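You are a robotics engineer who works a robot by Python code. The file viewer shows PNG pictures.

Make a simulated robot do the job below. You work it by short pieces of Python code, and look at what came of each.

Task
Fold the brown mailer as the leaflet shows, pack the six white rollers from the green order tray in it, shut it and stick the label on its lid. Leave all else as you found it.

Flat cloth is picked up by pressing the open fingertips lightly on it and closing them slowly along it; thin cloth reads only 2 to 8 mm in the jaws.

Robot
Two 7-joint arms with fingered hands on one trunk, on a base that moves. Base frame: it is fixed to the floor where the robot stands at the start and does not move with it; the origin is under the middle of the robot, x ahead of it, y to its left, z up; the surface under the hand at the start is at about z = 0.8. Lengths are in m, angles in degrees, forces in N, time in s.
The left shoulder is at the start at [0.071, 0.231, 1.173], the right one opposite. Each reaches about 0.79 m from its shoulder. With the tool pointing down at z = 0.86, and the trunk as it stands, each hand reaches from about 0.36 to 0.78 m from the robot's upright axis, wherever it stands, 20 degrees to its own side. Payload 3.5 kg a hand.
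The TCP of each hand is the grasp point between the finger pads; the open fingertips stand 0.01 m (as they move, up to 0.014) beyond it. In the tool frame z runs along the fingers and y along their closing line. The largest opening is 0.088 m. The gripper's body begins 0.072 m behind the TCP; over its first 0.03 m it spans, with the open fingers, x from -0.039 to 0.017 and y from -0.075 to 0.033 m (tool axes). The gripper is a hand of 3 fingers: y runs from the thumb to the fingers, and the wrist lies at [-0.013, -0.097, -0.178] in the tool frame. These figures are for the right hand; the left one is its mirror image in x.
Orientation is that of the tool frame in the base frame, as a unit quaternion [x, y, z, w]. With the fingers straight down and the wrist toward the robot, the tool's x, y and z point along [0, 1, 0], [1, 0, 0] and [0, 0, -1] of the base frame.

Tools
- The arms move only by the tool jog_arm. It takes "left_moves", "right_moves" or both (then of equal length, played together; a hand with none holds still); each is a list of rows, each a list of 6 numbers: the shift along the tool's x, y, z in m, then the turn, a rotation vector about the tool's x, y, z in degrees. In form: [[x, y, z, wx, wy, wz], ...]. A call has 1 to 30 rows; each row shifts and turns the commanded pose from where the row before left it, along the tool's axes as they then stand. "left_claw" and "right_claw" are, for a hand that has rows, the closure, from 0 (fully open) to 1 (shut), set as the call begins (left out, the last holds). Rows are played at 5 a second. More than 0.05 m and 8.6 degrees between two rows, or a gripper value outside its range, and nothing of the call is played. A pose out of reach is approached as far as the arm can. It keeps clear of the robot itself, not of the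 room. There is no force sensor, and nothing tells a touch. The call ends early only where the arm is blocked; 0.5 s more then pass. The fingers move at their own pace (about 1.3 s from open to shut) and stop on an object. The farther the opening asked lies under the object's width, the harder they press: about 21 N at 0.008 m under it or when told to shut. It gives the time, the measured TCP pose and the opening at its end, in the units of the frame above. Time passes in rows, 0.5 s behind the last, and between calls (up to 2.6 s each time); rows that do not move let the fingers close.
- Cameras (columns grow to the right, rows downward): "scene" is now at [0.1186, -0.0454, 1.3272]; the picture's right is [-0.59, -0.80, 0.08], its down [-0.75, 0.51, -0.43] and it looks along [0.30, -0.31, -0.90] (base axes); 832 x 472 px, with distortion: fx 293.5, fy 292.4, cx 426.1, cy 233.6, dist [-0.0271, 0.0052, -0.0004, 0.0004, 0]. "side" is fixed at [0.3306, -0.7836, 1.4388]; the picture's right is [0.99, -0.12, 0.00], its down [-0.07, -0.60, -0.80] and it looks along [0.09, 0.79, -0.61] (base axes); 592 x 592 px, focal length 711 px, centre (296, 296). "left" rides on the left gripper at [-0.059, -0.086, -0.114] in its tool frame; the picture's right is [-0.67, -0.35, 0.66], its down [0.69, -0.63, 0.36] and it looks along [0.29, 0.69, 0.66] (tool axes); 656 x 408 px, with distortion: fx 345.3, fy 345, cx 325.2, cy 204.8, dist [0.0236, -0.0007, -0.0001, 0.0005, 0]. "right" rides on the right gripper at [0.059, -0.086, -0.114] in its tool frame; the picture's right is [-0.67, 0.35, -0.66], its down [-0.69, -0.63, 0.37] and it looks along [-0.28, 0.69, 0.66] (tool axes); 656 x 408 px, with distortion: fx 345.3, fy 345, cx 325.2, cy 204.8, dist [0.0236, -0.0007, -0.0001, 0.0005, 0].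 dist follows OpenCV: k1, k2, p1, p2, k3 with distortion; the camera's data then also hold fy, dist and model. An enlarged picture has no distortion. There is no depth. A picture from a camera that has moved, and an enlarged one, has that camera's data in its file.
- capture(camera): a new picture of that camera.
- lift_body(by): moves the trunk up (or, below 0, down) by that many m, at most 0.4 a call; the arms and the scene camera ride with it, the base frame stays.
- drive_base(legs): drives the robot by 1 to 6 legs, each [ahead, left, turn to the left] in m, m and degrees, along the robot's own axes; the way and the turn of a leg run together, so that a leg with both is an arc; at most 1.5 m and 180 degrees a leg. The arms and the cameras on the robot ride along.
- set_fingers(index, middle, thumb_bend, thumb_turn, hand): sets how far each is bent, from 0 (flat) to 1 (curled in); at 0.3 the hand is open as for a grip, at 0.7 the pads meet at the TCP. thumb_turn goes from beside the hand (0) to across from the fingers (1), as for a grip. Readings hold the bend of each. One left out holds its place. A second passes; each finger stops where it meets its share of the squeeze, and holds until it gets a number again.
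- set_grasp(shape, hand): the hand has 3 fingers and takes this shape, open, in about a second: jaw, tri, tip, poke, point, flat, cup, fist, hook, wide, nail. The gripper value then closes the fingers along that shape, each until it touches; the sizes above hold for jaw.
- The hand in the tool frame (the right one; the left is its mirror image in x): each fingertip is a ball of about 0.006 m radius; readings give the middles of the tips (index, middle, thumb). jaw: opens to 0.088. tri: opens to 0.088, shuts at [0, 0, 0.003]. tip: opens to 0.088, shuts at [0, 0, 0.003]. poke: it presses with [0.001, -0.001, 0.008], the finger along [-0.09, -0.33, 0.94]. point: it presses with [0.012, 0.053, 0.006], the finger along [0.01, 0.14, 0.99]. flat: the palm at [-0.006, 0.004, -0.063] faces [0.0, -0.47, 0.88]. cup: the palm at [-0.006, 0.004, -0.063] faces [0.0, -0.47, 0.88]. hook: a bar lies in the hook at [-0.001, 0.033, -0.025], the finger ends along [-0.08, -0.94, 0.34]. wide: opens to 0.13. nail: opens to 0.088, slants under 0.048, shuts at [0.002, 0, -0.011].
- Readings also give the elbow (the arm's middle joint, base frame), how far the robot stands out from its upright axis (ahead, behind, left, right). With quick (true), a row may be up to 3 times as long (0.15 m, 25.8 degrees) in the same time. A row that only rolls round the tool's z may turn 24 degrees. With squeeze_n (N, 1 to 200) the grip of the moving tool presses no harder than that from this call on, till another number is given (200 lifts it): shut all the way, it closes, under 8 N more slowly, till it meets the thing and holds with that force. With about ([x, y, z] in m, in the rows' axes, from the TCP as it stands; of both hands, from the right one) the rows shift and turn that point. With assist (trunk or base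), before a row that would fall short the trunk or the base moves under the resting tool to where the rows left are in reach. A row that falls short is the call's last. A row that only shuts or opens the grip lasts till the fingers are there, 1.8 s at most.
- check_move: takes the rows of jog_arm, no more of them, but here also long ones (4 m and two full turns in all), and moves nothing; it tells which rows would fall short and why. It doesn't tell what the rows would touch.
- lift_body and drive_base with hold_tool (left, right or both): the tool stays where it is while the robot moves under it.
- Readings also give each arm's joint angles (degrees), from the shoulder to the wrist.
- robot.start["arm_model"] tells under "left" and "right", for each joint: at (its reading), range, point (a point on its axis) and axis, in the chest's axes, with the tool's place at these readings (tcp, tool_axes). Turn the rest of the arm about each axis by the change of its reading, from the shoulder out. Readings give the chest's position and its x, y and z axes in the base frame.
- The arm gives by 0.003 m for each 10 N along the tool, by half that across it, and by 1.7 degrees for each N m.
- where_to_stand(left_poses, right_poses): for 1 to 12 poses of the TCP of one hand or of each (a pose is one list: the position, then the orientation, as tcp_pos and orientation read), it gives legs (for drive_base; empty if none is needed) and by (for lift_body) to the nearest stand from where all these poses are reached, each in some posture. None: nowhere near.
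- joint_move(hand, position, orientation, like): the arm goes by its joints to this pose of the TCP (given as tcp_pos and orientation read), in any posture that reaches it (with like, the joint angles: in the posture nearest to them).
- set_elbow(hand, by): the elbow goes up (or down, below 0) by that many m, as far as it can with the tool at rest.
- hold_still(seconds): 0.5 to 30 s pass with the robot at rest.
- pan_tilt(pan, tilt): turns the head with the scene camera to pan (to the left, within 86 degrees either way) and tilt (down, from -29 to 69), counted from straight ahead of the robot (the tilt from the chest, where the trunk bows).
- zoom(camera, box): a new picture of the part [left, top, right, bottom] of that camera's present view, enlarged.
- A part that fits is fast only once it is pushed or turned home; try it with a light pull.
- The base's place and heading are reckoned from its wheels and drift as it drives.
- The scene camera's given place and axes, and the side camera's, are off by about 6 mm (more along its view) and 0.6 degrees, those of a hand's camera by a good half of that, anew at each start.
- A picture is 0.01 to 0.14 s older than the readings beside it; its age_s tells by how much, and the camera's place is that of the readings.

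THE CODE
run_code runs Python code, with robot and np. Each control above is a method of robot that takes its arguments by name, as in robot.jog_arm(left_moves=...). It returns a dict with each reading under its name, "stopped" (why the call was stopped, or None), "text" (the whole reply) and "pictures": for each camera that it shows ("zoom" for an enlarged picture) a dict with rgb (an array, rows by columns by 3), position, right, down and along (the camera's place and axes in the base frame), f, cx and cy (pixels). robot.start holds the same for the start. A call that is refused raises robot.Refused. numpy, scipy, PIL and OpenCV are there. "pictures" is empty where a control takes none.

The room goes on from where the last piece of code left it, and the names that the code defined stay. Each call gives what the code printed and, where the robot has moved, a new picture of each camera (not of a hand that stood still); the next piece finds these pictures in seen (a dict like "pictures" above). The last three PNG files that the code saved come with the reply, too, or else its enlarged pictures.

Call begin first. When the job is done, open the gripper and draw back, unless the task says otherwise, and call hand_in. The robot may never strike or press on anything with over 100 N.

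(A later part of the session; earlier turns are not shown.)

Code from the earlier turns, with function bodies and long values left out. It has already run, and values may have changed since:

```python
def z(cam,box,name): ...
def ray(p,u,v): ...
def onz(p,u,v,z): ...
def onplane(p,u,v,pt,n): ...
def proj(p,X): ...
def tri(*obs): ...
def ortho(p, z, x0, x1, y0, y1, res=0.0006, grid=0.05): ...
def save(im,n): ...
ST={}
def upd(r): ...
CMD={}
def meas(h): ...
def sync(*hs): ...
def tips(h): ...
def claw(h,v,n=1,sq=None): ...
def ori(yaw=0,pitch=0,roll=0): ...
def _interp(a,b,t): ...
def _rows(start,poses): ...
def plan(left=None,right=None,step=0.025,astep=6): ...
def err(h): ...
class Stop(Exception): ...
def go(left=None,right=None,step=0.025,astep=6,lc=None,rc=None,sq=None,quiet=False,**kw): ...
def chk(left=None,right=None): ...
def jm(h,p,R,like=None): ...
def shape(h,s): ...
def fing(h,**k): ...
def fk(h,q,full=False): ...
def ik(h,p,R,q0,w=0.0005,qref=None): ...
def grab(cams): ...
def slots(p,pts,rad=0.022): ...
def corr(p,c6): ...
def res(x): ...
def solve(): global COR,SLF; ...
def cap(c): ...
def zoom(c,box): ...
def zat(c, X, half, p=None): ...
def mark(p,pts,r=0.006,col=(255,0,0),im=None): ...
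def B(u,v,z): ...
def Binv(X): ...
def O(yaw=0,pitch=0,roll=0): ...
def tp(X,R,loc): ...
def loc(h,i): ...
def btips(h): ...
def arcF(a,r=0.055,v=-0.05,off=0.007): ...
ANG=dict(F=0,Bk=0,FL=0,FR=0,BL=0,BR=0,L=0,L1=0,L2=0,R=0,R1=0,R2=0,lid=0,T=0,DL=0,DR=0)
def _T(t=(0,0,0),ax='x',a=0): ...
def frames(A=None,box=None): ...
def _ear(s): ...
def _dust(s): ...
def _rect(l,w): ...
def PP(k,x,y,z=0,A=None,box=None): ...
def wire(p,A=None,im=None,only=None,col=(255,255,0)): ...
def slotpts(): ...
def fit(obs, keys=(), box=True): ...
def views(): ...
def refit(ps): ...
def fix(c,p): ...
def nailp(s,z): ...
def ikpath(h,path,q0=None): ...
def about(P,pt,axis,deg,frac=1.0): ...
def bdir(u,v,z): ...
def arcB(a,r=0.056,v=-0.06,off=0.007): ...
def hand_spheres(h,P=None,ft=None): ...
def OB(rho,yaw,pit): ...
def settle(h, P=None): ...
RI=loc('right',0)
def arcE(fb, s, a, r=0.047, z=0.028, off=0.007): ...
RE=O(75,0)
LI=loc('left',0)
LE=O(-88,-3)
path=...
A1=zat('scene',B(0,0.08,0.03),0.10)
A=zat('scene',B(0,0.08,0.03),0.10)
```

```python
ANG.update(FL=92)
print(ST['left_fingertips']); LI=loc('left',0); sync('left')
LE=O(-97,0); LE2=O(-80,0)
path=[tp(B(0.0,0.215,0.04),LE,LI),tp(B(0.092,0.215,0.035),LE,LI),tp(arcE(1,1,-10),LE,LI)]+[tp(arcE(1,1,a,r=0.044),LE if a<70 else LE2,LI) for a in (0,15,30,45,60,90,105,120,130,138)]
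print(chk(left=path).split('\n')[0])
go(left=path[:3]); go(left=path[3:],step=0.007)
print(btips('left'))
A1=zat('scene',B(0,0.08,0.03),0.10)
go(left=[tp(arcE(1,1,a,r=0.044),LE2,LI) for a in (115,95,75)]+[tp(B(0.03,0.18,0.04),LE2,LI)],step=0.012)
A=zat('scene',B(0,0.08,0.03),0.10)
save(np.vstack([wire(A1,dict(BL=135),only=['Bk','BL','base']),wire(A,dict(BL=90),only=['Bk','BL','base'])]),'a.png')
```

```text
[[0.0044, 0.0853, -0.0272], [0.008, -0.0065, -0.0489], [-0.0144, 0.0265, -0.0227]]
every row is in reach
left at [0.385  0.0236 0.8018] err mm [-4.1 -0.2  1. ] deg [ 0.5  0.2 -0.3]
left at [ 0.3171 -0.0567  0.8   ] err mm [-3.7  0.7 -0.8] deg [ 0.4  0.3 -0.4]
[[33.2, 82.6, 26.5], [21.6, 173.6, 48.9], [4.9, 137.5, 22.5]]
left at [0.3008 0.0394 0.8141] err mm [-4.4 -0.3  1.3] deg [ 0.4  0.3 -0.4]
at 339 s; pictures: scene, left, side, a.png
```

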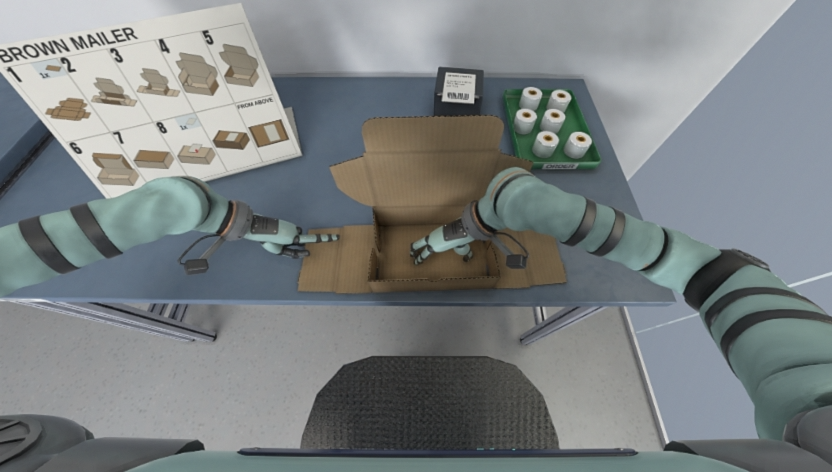

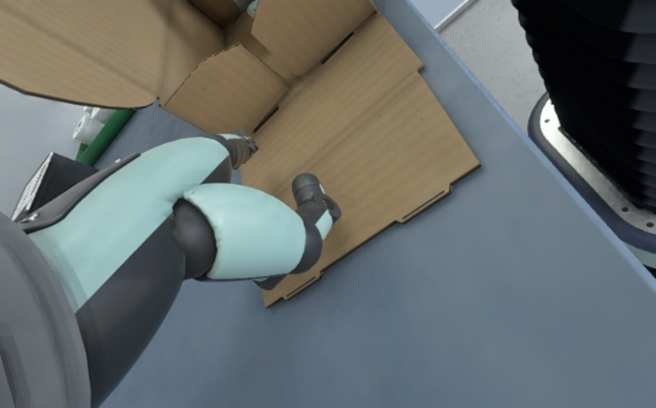

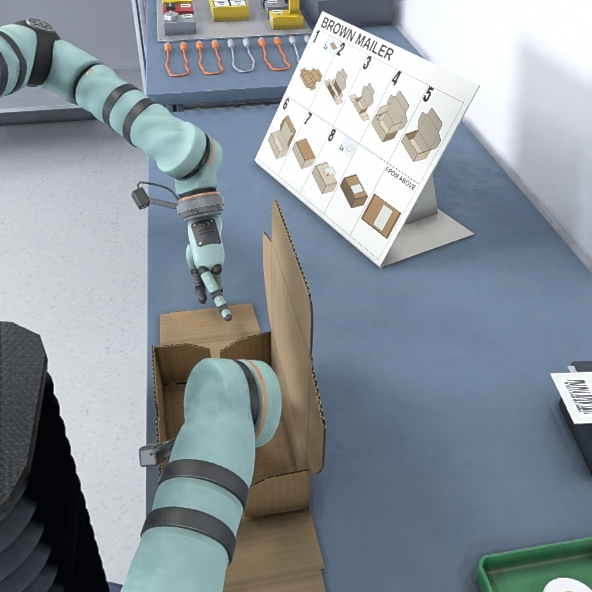

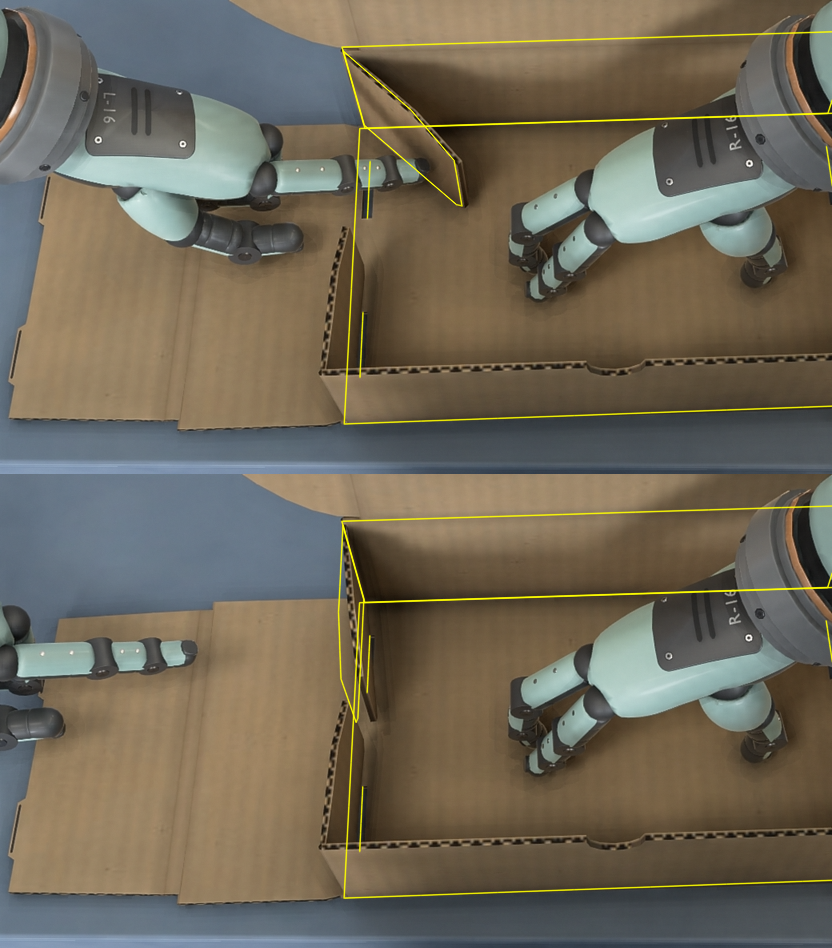

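```python
ANG.update(BL=96,Bk=89)
go(left=tp(B(-0.02,0.24,0.09),O(-75,5),LI))
P=CMD['right']
go(right=(P[0]+[0,0,0.0015],P[1]),quiet=True)
Q=about(CMD['right'],P[0],[0,0,1],-3)
go(right=(Q[0]+[-0.055,0,0],Q[1]),step=0.005)
print(btips('right'))
go(right=(CMD['right'][0]+[0,0,0.02],CMD['right'][1]),step=0.006)
A=zat('scene',B(-0.05,0,0.03),0.17); save(wire(A),'a.png')
```

```text
left at [0.24   0.0889 0.8568] err mm [-4.2 -1.2  1.3] deg [ 0.3 -0.1 -0.1]
right at [ 0.2522 -0.2419  0.8111] err mm [0.7 2.6 3.6] deg [ 1.3 -0.4 -0.2]
[[-68.0, 34.7, 9.1], [-53.5, 37.3, 9.9], [-69.1, -62.6, 9.4]]
right at [ 0.2503 -0.2437  0.8269] err mm [-1.2  0.8 -0.6] deg [0.1 0.  0.1]
at 348 s; pictures: scene, right, left, side, a.png
```

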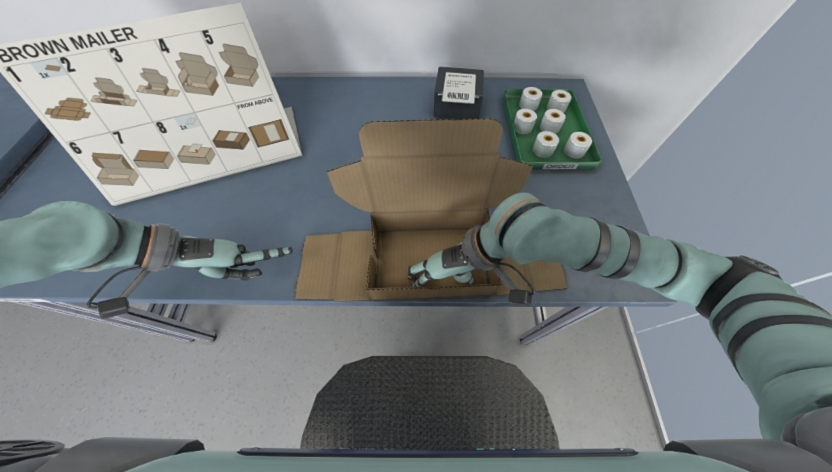

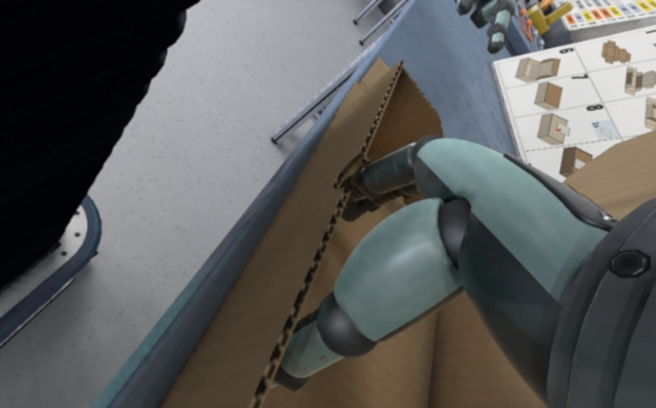

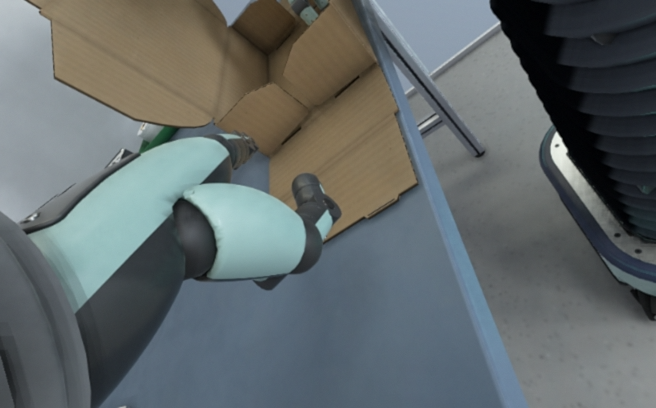

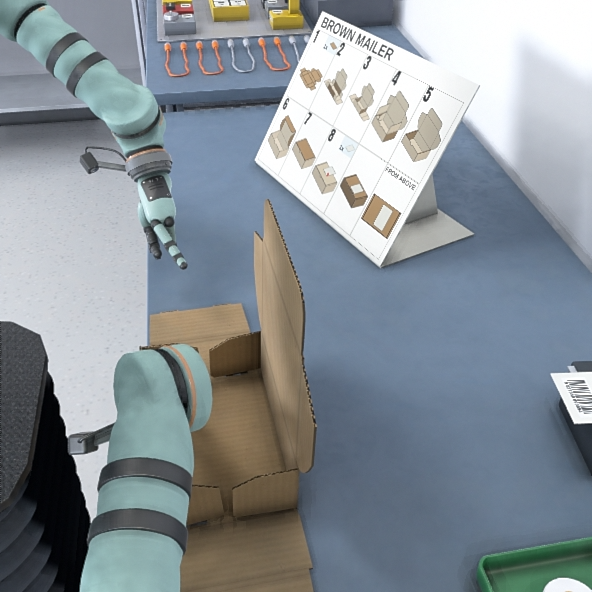

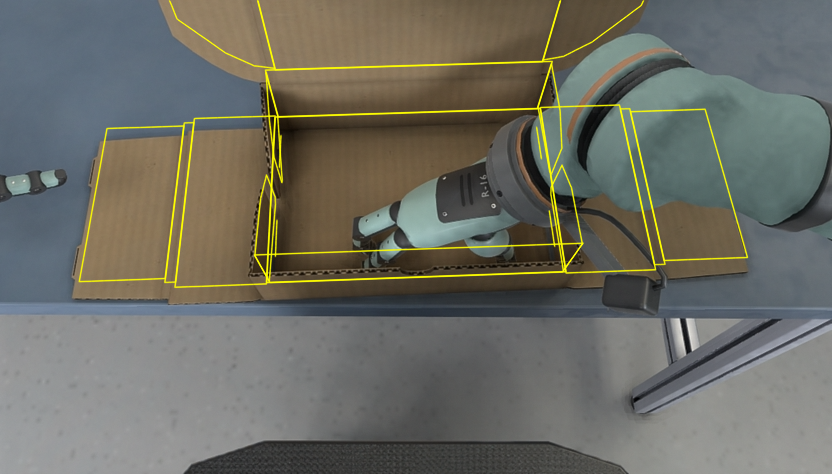

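```python
go(right=(CMD['right'][0]+[0.035,0,0.0],CMD['right'][1]),step=0.01)
A=zat('scene',B(-0.02,0,0.03),0.15); C=zoom('side',[100,292,400,592]); Pl=cap('left')
save(A['rgb'],'a.png'); save(C['rgb'],'b.png')
```

```text
right at [ 0.2857 -0.242   0.8261] err mm [-0.8  2.5 -1.4] deg [0.1 0.  0.2]
at 354 s; pictures: scene, right, side, a.png, b.png
```

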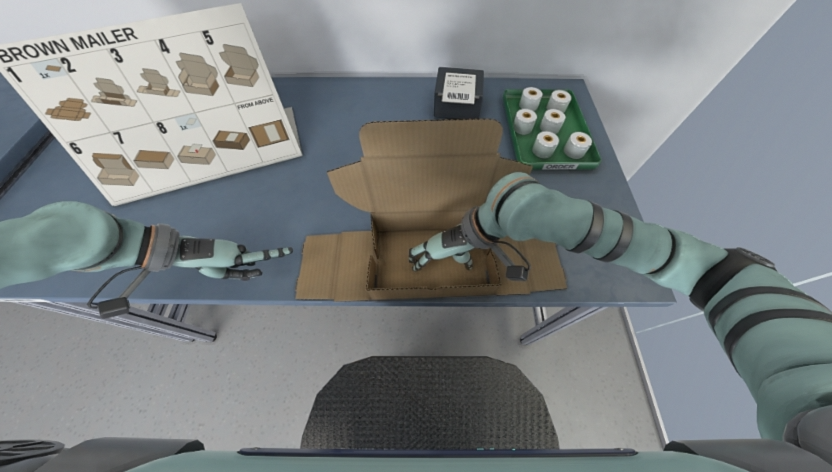

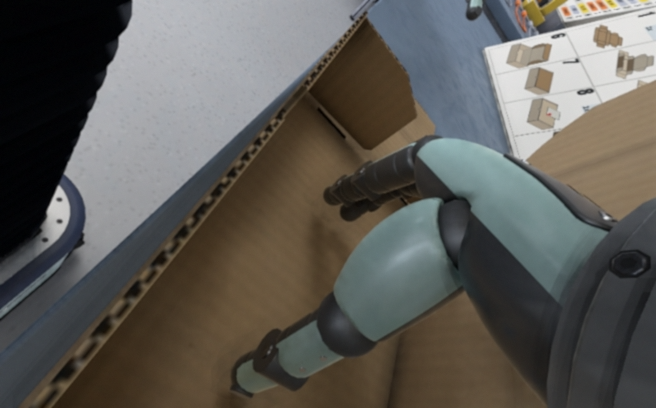

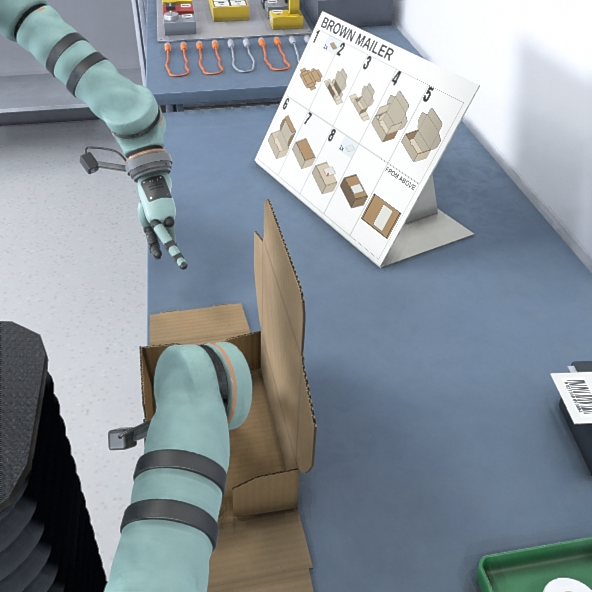

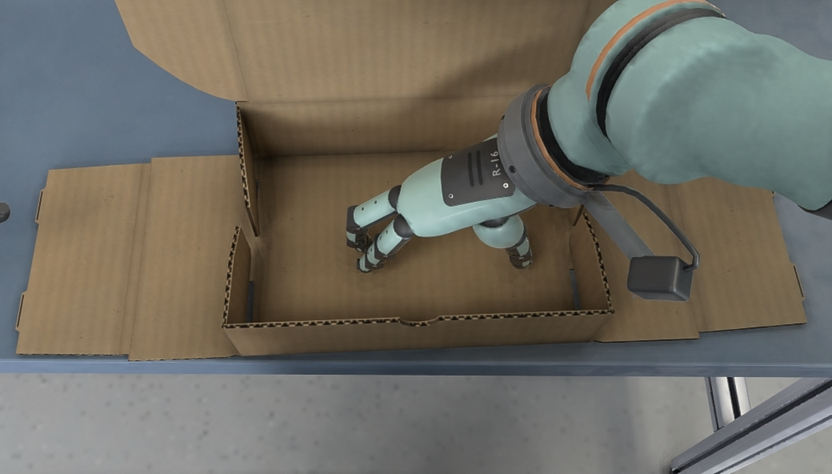

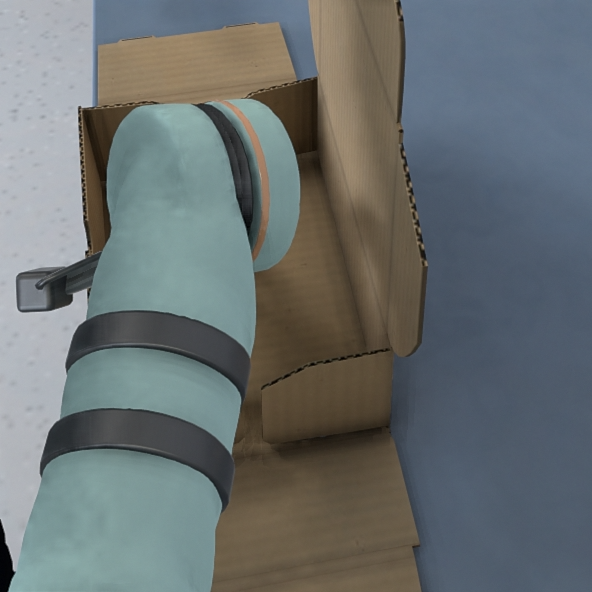

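```python
fit([(A,48,170,'L2',.064,-.066),(A,17,354,'L2',.064,.066),(A,806,323,'R2',.064,-.066),(A,223,326,'F',.0665,-.11),(A,614,311,'F',.0665,.11),(A,236,102,'Bk',.068,.11),(C,97,45,'L2',.064,.066),(C,279,23,'L2',.064,-.066)],['F','Bk'])
print(btips('right'),ST['right_fingertips'])
Rr=O(90,0)
p0=B(-0.052,-0.005,0.0155)
go(right=(p0,Rr),step=0.008)
Rr2=ori(90+2.1+1.5,0)
go(right=(np.array([0.261-0.072+0.0105,p0[1],p0[2]]),Rr2),step=0.005,astep=0.5)
go(right=(CMD['right'][0]+[0.04,0,0.01],CMD['right'][1]),step=0.01)
A=zat('scene',B(-0.04,0,0.03),0.16); save(A['rgb'],'a.png')
```

```text
box [ 0.3043 -0.2216  0.8   ] 5.03 {'F': np.float64(86.8), 'Bk': np.float64(88.7)} res mm [ 0.8  0.3 -0.8 -0.2  0.2 -0.3 -0.3  0.1 -1.2  0.1 -0.1 -0.   0.5  1.8 -0.4  0.5]
[[-22.6, 28.8, 23.2], [-8.8, 29.7, 22.9], [-24.4, -68.3, 25.2]] [[0.0048, 0.0473, 0.003], [-0.009, 0.0489, 0.0033], [0.0015, -0.0498, 0.0008]]
right at [ 0.2524 -0.229   0.8152] err mm [-0.5  2.2 -0.3] deg [ 0.3  0.1 -0.1]
right at [ 0.1989 -0.2312  0.8146] err mm [-0.6 -0.  -0.9] deg [0.2 0.2 0.3]
right at [ 0.2389 -0.229   0.8262] err mm [-0.6  2.2  0.7] deg [0.2 0.2 0.3]
at 363 s; pictures: scene, right, side, a.png
```

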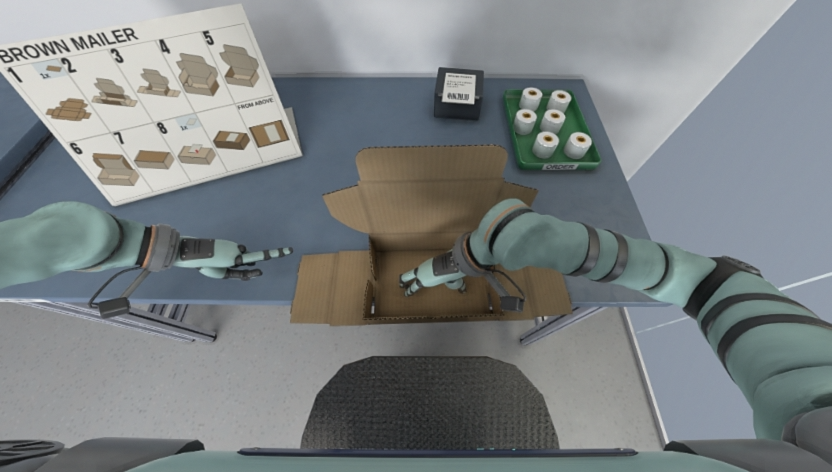

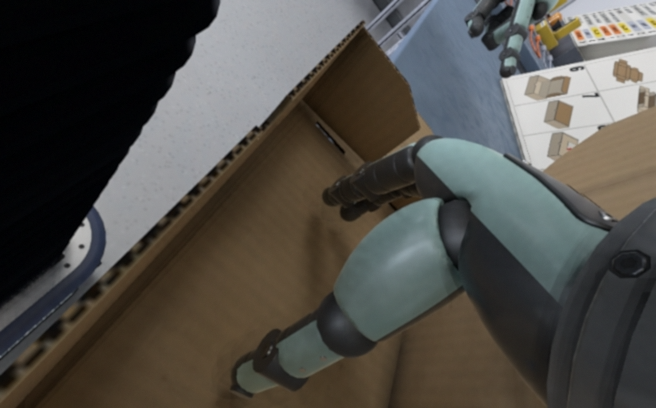

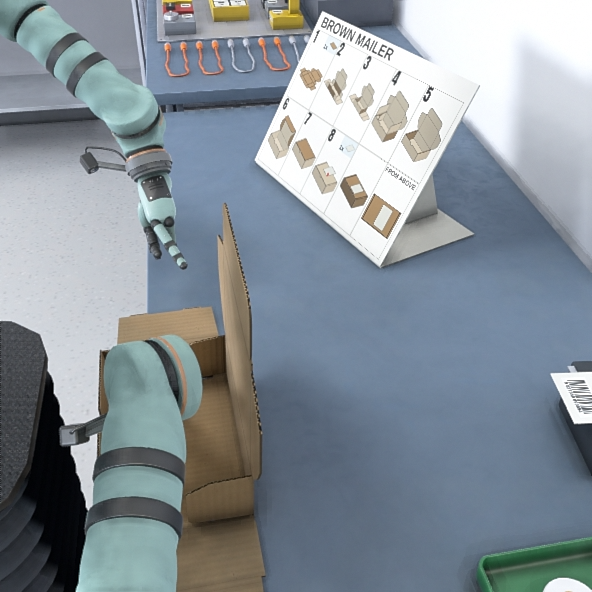

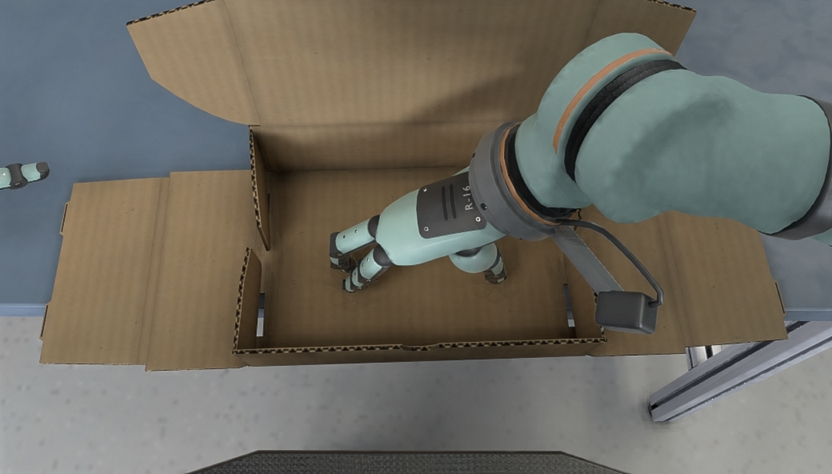

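```python
fit([(A,74,183,'L2',.064,-.066),(A,40,363,'L2',.064,.066),(A,787,339,'R2',.064,-.066),(A,233,351,'F',.0665,-.11),(A,606,340,'F',.0665,.11),(A,249,125,'Bk',.068,.11),(A,146,371,'L',.068,.073),(A,171,172,'L',.068,-.073)],['F','Bk'])
go(right=[(B(0.0,-0.02,0.026),O(90,0))]); go(right=[(B(0.0,-0.02,0.007),O(90,0))],step=0.005)
shape('left','flat'); upd(robot.hold_still(seconds=1)); print(ST['left_fingertips'],err('left'))
LM=loc('left',1)
def arcS(s,a,r=0.055,u=-0.058,off=0.007):
    a=np.radians(a); return B(u,s*(0.1125+r*np.cos(a)+off*np.sin(a)),0.001+r*np.sin(a)-off*np.cos(a))
print('table edge u at left wing',Binv([0.221-0.036*0.17,-0.05,0.8]))
for yaw in(-45,-60,-70):
    LE=O(yaw,10)
    path=[tp(B(-0.11,0.21,0.07),LE,LM),tp(B(-0.10,0.19,-0.014),LE,LM)]+[tp(arcS(1,a),LE,LM) for a in (-8,30,60,90)]
    print(yaw,chk(left=path).split('\n')[0])
```

```text
box [ 0.2587 -0.2237  0.8   ] 4.52 {'F': np.float64(84.7), 'Bk': np.float64(88.4)} res mm [-0.1  0.3 -0.5 -0.1  0.7 -0.   0.1  0.3 -0.7 -0.2  0.1  0.   0.2 -0.6  0.1  0.2]
right at [ 0.2594 -0.242   0.8252] err mm [-0.9  1.6 -0.8] deg [ 0.1 -0.2 -0.2]
right at [ 0.2596 -0.2417  0.8094] err mm [-0.7  1.9  2.4] deg [ 0.9 -0.4 -0.2]
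[[-0.0092, 0.0816, -0.0209], [0.0086, 0.0895, -0.0166], [-0.0337, 0.0481, -0.0403]] (array([-0.0037, -0.0011,  0.001 ]), array([ 0.2122,  0.0914, -0.1565]))
table edge u at left wing [-0.0301  0.1766  0.    ]
-45 left hand would fall short: row 1, 2, 3, 4, 5, 6 (row 1: joint 1, 4 at its end (1 is at the shoulder); short by 0.08 m and 13.0 degrees; the last pose is in reach with the trunk moved by 0.05 m; with assist the robot looks for a place from which the rows are in reach)
-60 left hand would fall short: row 1, 5, 6 (row 1: joint 1, 4 at its end (1 is at the shoulder); short by 0.028 m and 3.0 degrees; the last pose is in reach with the trunk moved by 0.05 m; with assist the robot looks for a place from which the rows are in reach)
-70 left hand would fall short: row 6 (row 6: joint 4 at its end (1 is at the shoulder); short by 0.019 m and 0.0 degrees; another posture of the arm reaches the last pose; with assist the robot looks for a place from which the rows are in reach)
at 370 s; pictures: scene, right, left, side
```

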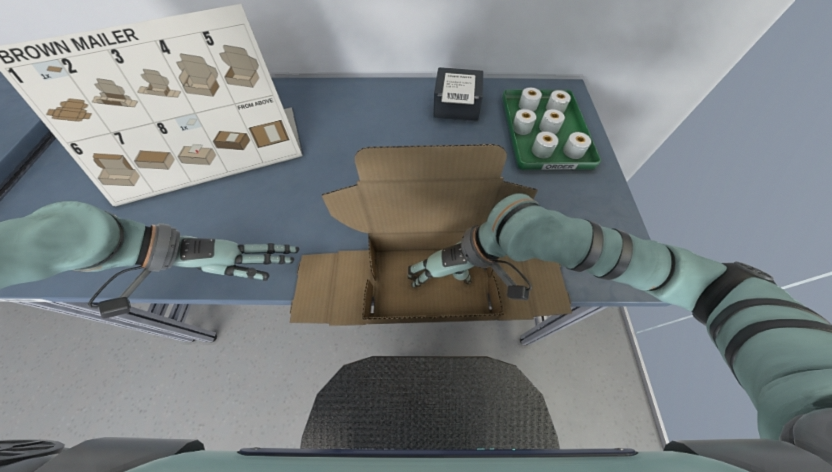

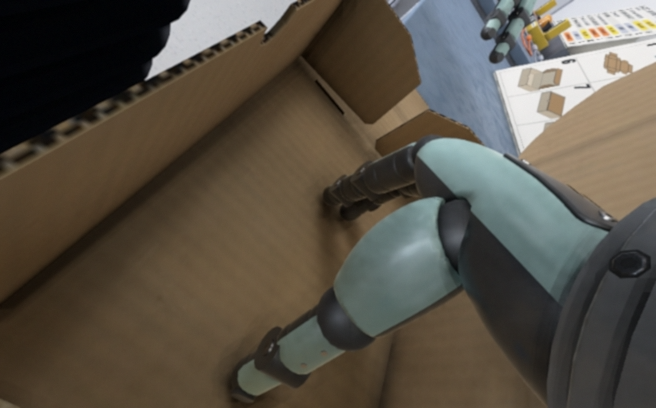

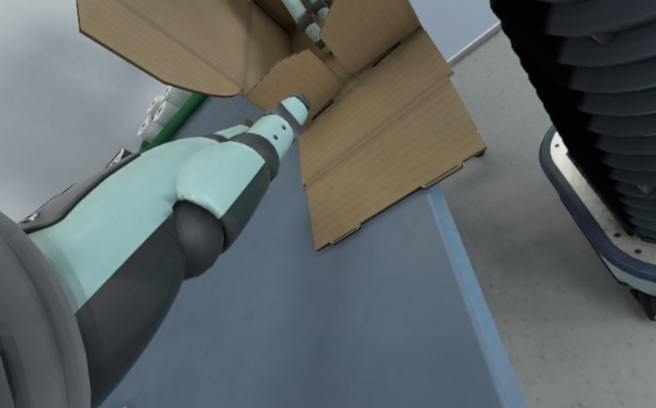

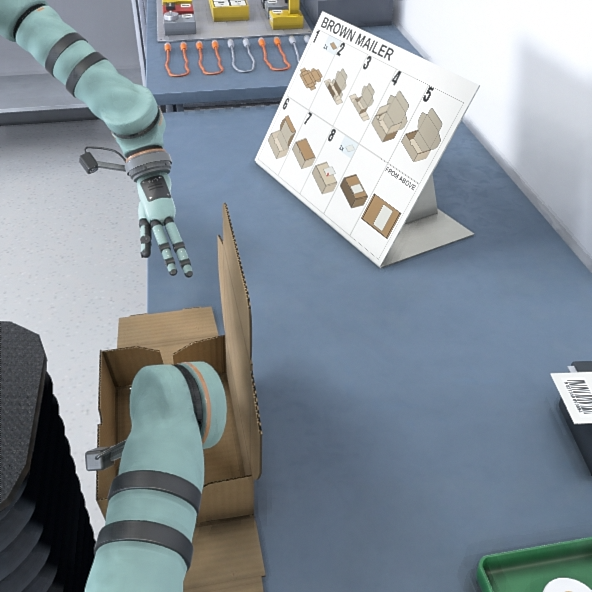

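```python
go(right=[(B(0.0,-0.02,0.035),O(90,0))],step=0.008)
keep=dict(CMD)
r=upd(robot.drive_base(legs=[[-0.14,0,0]],hold_tool='both')); print(r['stopped'],ST['robot x, y, heading'],err('left'),err('right'))
upd(robot.pan_tilt(pan=0,tilt=46)); sync()
A=zat('scene',B(0,0,0.03),0.16); save(wire(A),'a.png')
print(ST['left_joint angles'],ST['right_joint angles'])
```

```text
right at [ 0.2581 -0.2407  0.8333] err mm [-2.2  2.9 -1.7] deg [ 0.  -0.3 -0.2]
None [-0.2069, -0.2435, 2.4] (array([-0.0012, -0.001 ,  0.0013]), array([ 0.2375, -0.0255, -0.2839])) (array([-0.0008,  0.0007, -0.0023]), array([ 0.119 , -0.11  , -0.1588]))
[38.4, 78.7, -43.5, 97.6, 134.2, -60.6, -47.7] [56.6, 35.3, -51.1, 93.2, 102.3, -77.1, -15.6]
at 376 s; pictures: scene, right, side, a.png
```

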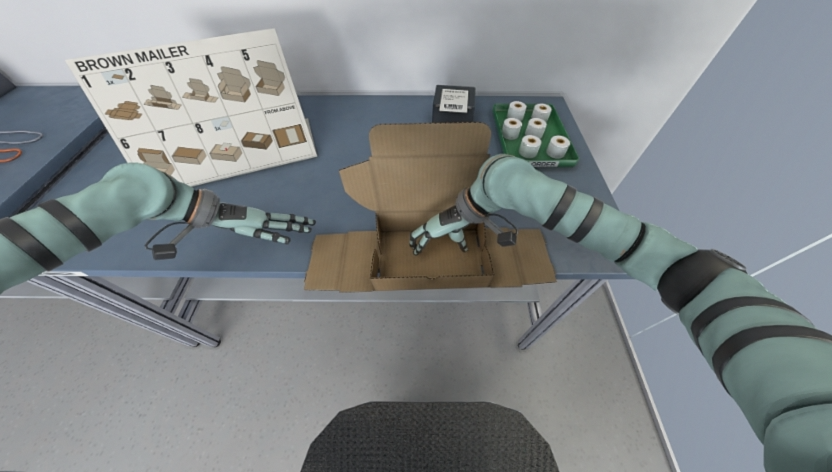

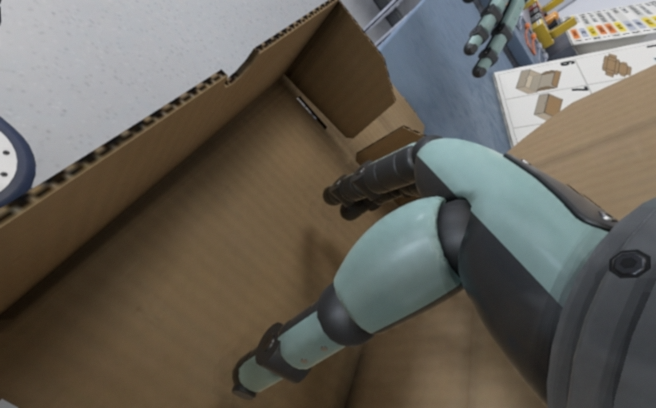

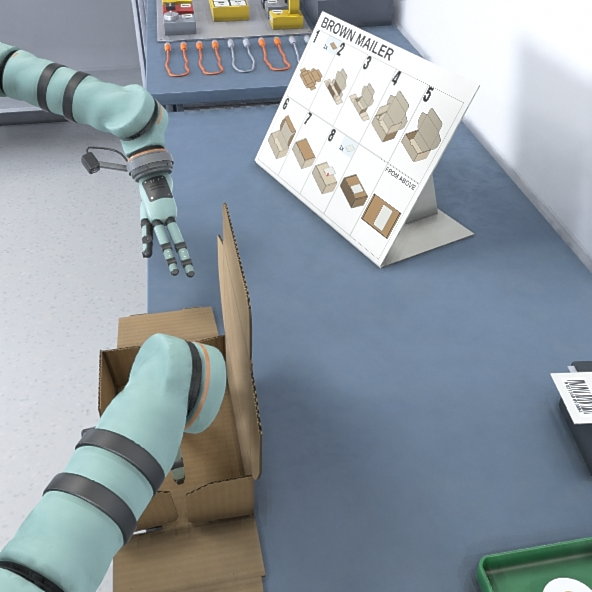

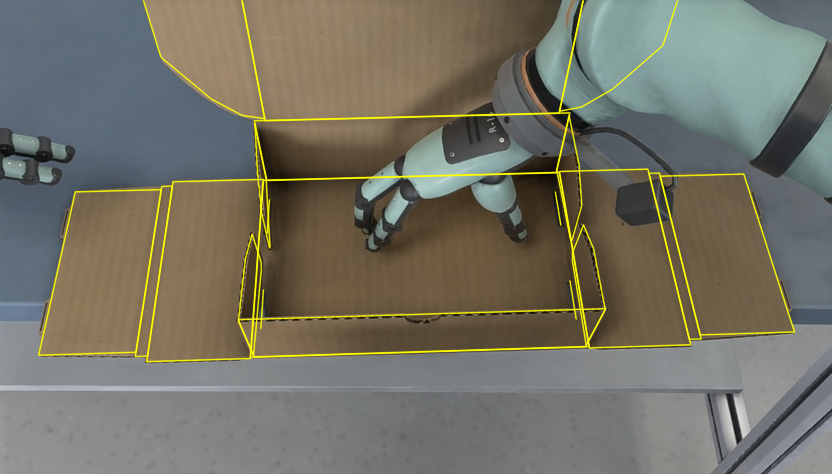

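```python
go(right=[(B(0.0,-0.02,0.02),O(90,0))]); go(right=[(B(0.0,-0.02,0.006),O(90,0))],step=0.005)
LE=O(-50,10)
path=[tp(B(-0.11,0.21,0.07),LE,LM),tp(B(-0.10,0.19,-0.014),LE,LM)]+[tp(arcS(1,a,u=-0.052),LE,LM) for a in (-10,0,10,20,30,40,50,60,70,80,88)]
print(chk(left=path).split('\n')[0])
go(left=path[:2]); go(left=path[2:],step=0.007)
print(btips('left'),btips('right'))
A=zat('scene',B(0,0.05,0.05),0.14); save(wire(A,dict(L=88)),'a.png')
```

```text
right at [ 0.2598 -0.2438  0.821 ] err mm [-0.5 -0.2  1. ] deg [ 0.  -0.1 -0.2]
right at [ 0.2599 -0.2438  0.8117] err mm [-0.4 -0.2  5.7] deg [ 0.6 -0.2 -0.3]
every row is in reach
left at [0.077  0.0113 0.7537] err mm [-1.2 -1.3 -0.4] deg [0.  0.1 0.1]
left at [ 0.1304 -0.0505  0.8243] err mm [-1.   1.5  0.5] deg [-0.2 -0.   0.3]
[[-71.0, 119.5, 61.1], [-51.6, 123.9, 55.2], [-113.9, 130.3, 72.5]] [[-6.2, 29.0, 11.2], [7.9, 28.2, 10.5], [-1.4, -70.7, 10.8]]
at 386 s; pictures: scene, right, left, side, a.png
```

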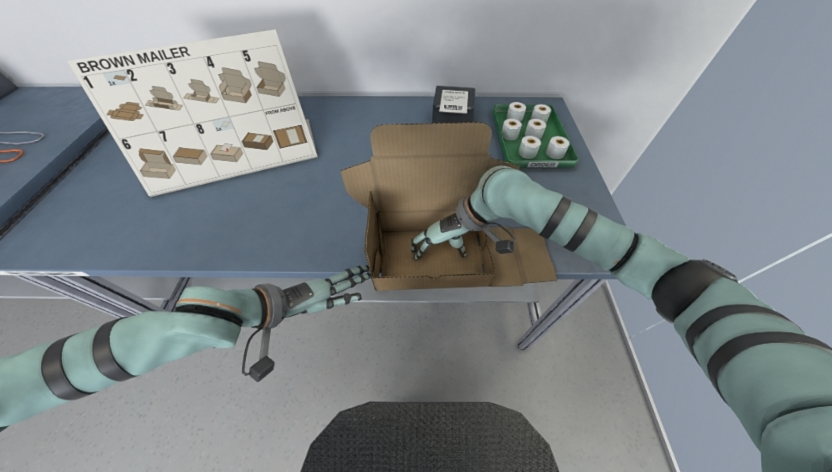

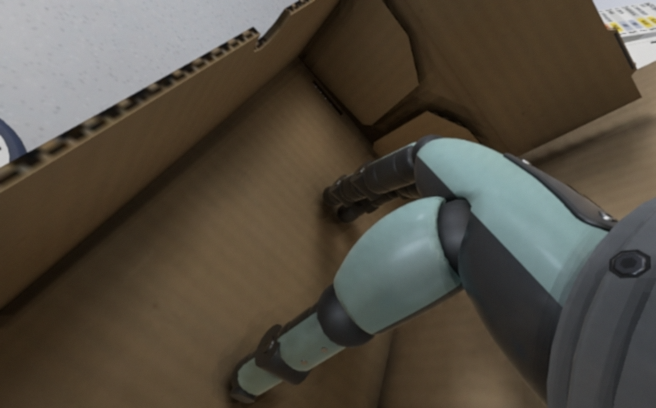

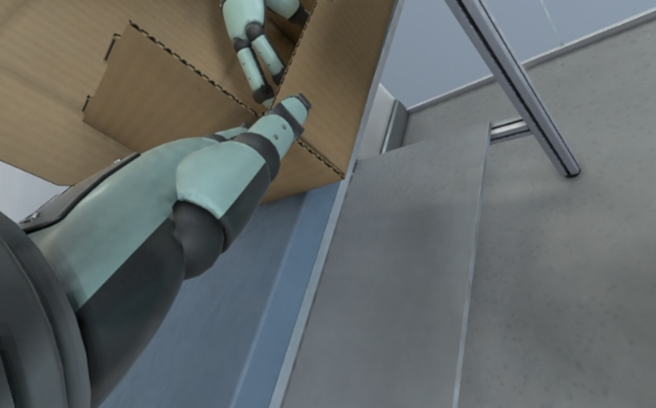

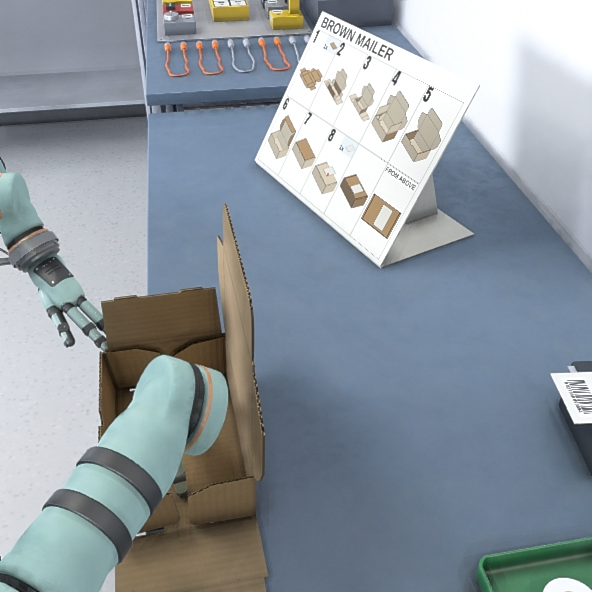

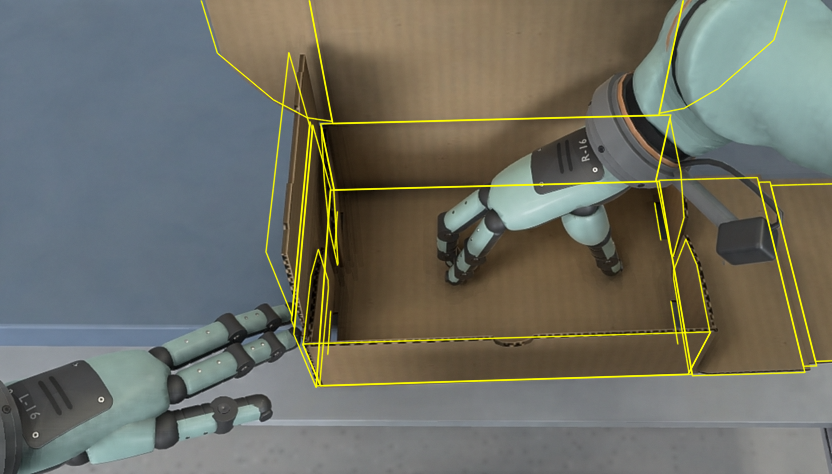

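```python
go(left=[tp(arcS(1,a,u=-0.052),LE,LM) for a in (75,60,45,35)]+[tp(B(-0.11,0.22,0.05),LE,LM),tp(B(-0.09,0.25,0.17),O(-70,5),LM)],step=0.015)
go(right=[(CMD['right'][0]+[0,0,0.02],CMD['right'][1]),(B(-0.01,-0.03,0.12),O(90,0)),(B(-0.05,-0.26,0.12),O(70,5))],step=0.02)
shape('left','jaw'); shape('right','flat'); upd(robot.hold_still(seconds=1))
A=zat('scene',B(0,0.0,0.05),0.17); save(wire(A,dict(L=55)),'a.png')
print(err('left'),err('right'))
```

```text
left at [0.1045 0.0941 0.9458] err mm [-0.6 -0.6  0.1] deg [-0.4 -0.1 -0.4]
right at [ 0.2283 -0.4868  0.9199] err mm [-1.1 -0.  -0.1] deg [ 0.   0.2 -0.2]
(array([-0.0005, -0.0018, -0.0002]), array([-0.377 , -0.0672, -0.3701])) (array([-0.0011,  0.0001, -0.0004]), array([ 0.0044,  0.2232, -0.15  ]))
at 401 s; pictures: scene, right, left, side, a.png
```

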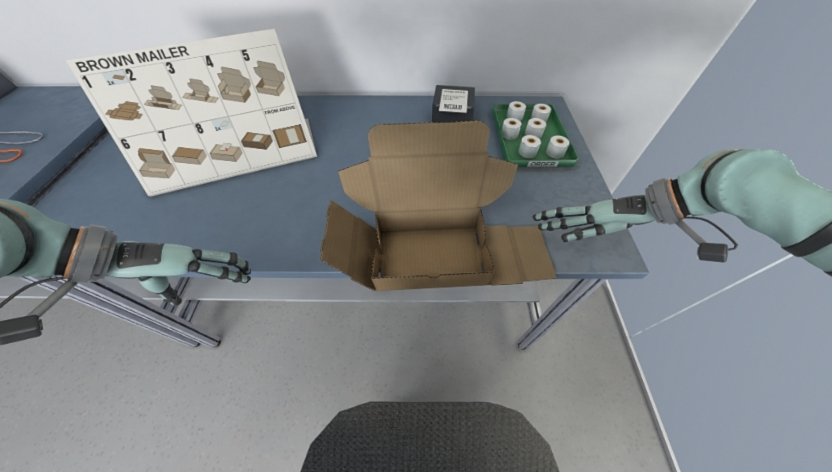

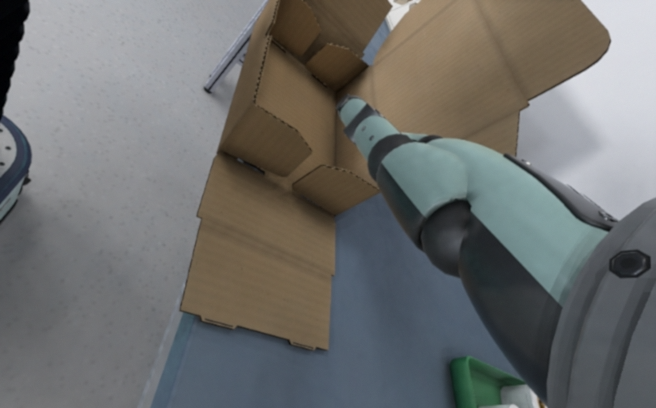

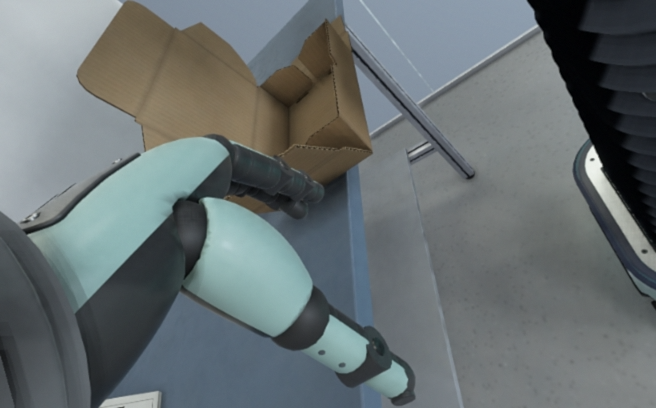

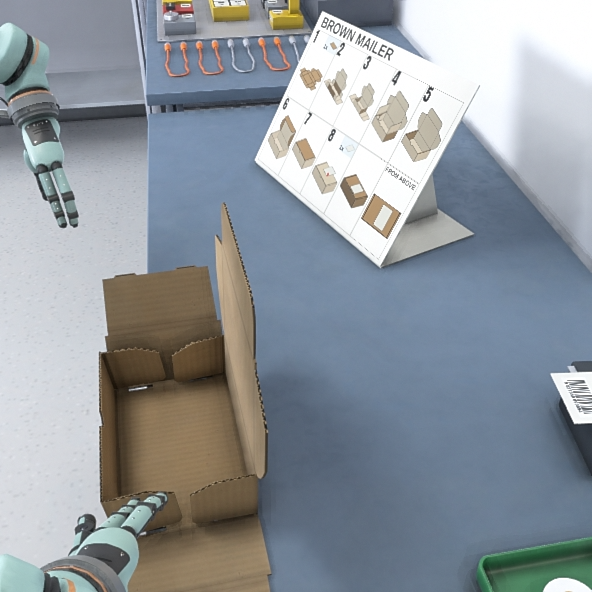

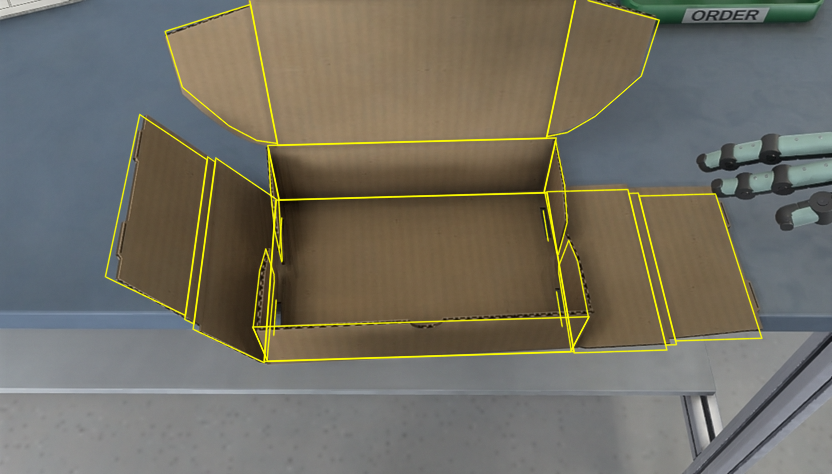

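```python
fit([(A,715,186,'R2',.064,.066),(A,763,329,'R2',.064,-.066),(A,592,315,'F',.0665,.11),(A,257,328,'F',.0665,-.11),(A,270,146,'Bk',.068,.11),(A,668,345,'R',.068,-.073),(A,117,280,'L2',.064,.066),(A,143,117,'L2',.064,-.066)],['F','L'])
print('table edge',Binv([0.221+0.036*0.18,-0.40,0.8]))
go(left=[(B(-0.03,0.15,0.17),O(-90,0)),(B(0.0,0.02,0.15),O(-90,0)),(B(0.0,0.02,0.022),O(-90,0))]); go(left=[(B(0.0,0.02,0.006),O(-90,0))],step=0.005)
RM=loc('right',1); RE=O(50,10)
path=[tp(B(-0.11,-0.21,0.07),RE,RM),tp(B(-0.10,-0.19,-0.014),RE,RM)]+[tp(arcS(-1,a,u=-0.061 if a<15 else -0.052),RE,RM) for a in (-10,0,10,20,30,40,50,60,70,80,87)]
print(chk(right=path).split('\n')[0])
go(right=path[:2]); go(right=path[2:],step=0.007)
print(btips('right'),btips('left'))
A=zat('scene',B(0,-0.05,0.05),0.14); save(wire(A,dict(R=88)),'a.png')
```

```text
box [ 0.2597 -0.2257  0.8   ] 5.75 {'F': np.float64(84.0), 'L': np.float64(56.7)} res mm [-1.   1.3  0.4  0.8  1.1 -1.4  0.7  1.2 -1.6  0.5  1.5 -1.2 -1.6 -0.8  0.5 -1.3]
table edge [-0.0495 -0.1702  0.    ]
left at [ 0.2564 -0.2068  0.8234] err mm [-1.3 -1.   1.4] deg [ 0.1 -0.1 -0. ]
left at [ 0.2567 -0.2062  0.8122] err mm [-1.  -0.4  6.2] deg [-0.8 -0.3 -0. ]
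every row is in reach
right at [ 0.1221 -0.4925  0.755 ] err mm [-2.3 -2.3  0.4] deg [ 0.1  0.3 -0.3]
right at [ 0.1654 -0.4212  0.8254] err mm [-0.  -3.1  1.3] deg [ 0.1 -0.2 -0.1]
[[-73.1, -121.4, 58.7], [-52.6, -126.0, 57.4], [-112.3, -132.4, 73.1]] [[-4.3, -30.6, 10.3], [8.8, -32.4, 8.6], [-0.1, 69.6, 10.4]]
at 416 s; pictures: scene, right, left, side, a.png
```

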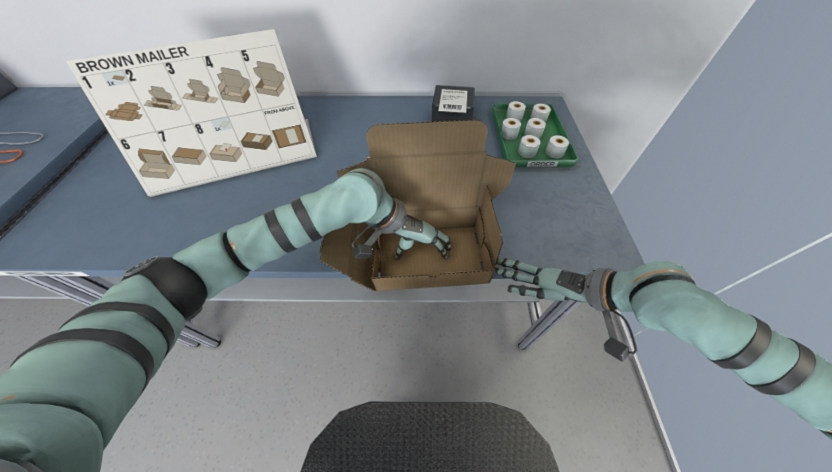

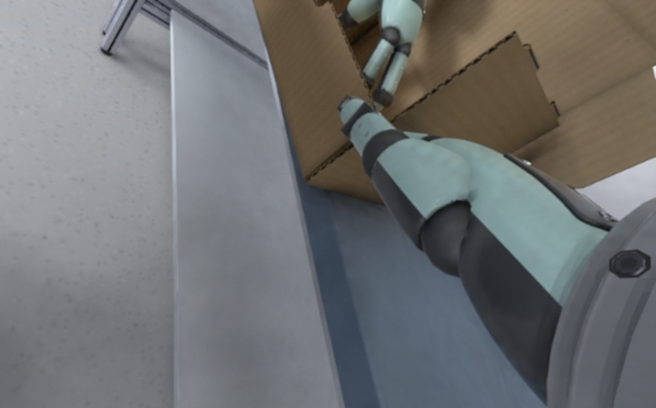

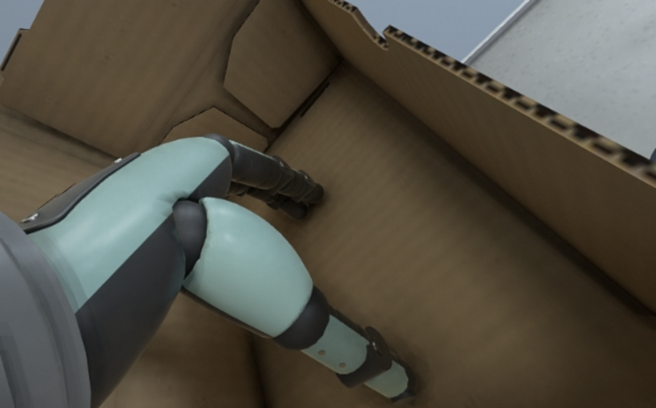

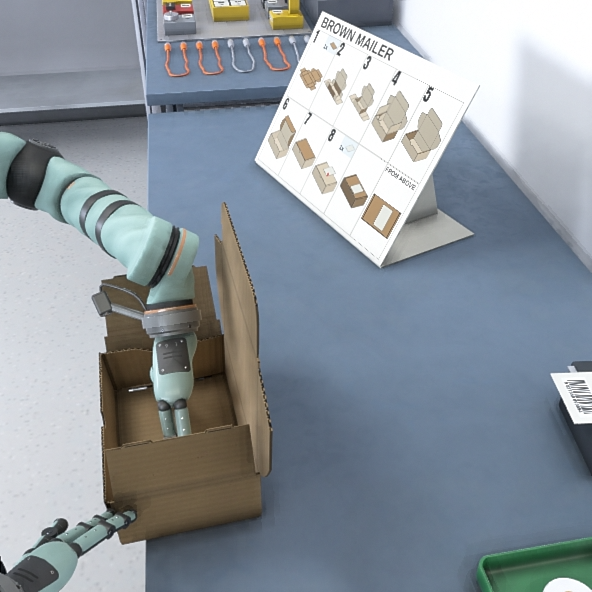

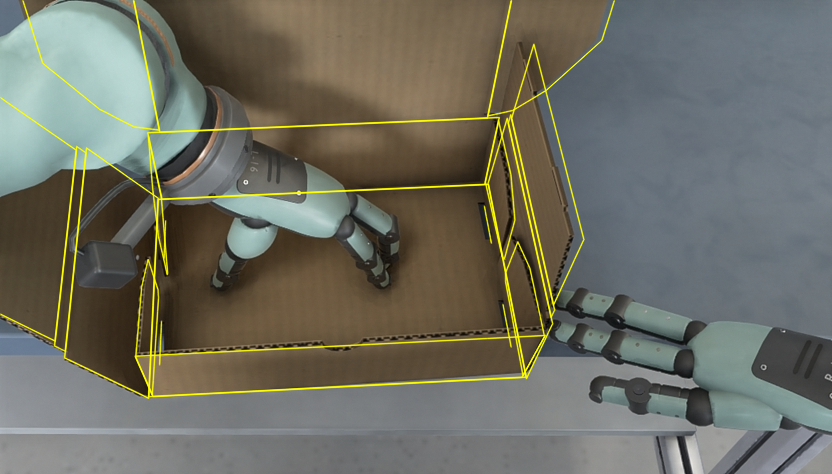

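```python
go(right=[tp(arcS(-1,a,u=-0.052),RE,RM) for a in (75,60,45,35)]+[tp(B(-0.11,-0.17,0.035),RE,RM),tp(B(-0.11,-0.03,0.05),RE,RM)],step=0.015)
go(right=[tp(B(-0.085,-0.03,0.05),RE,RM),tp(B(-0.072,-0.03,0.05),RE,RM)],step=0.004)
print(btips('right')); upd(robot.hold_still(seconds=2))
A1=zat('scene',B(0,0,0.05),0.14)
go(right=[tp(B(-0.10,-0.03,0.05),RE,RM)],step=0.008)
A=zat('scene',B(0,0,0.05),0.14); ANG.update(R=56)
save(np.vstack([wire(A1,dict(F=92),only=['F','FL','FR','base']),wire(A,dict(F=88),only=['F','FL','FR','base'])]),'a.png')
```

```text
right at [ 0.0964 -0.334   0.8177] err mm [-2.  -2.  -0.9] deg [ 0.1 -0.  -0.3]
right at [ 0.1344 -0.3272  0.8201] err mm [-1.8  1.   1.5] deg [ 0.2 -0.3  0. ]
[[-93.7, -23.4, 55.4], [-75.9, -28.9, 51.4], [-133.9, -35.8, 67.9]]
right at [ 0.107  -0.3306  0.8182] err mm [-1.4  0.4 -0.4] deg [ 0.  -0.2 -0.2]
at 426 s; pictures: scene, right, side, a.png
```

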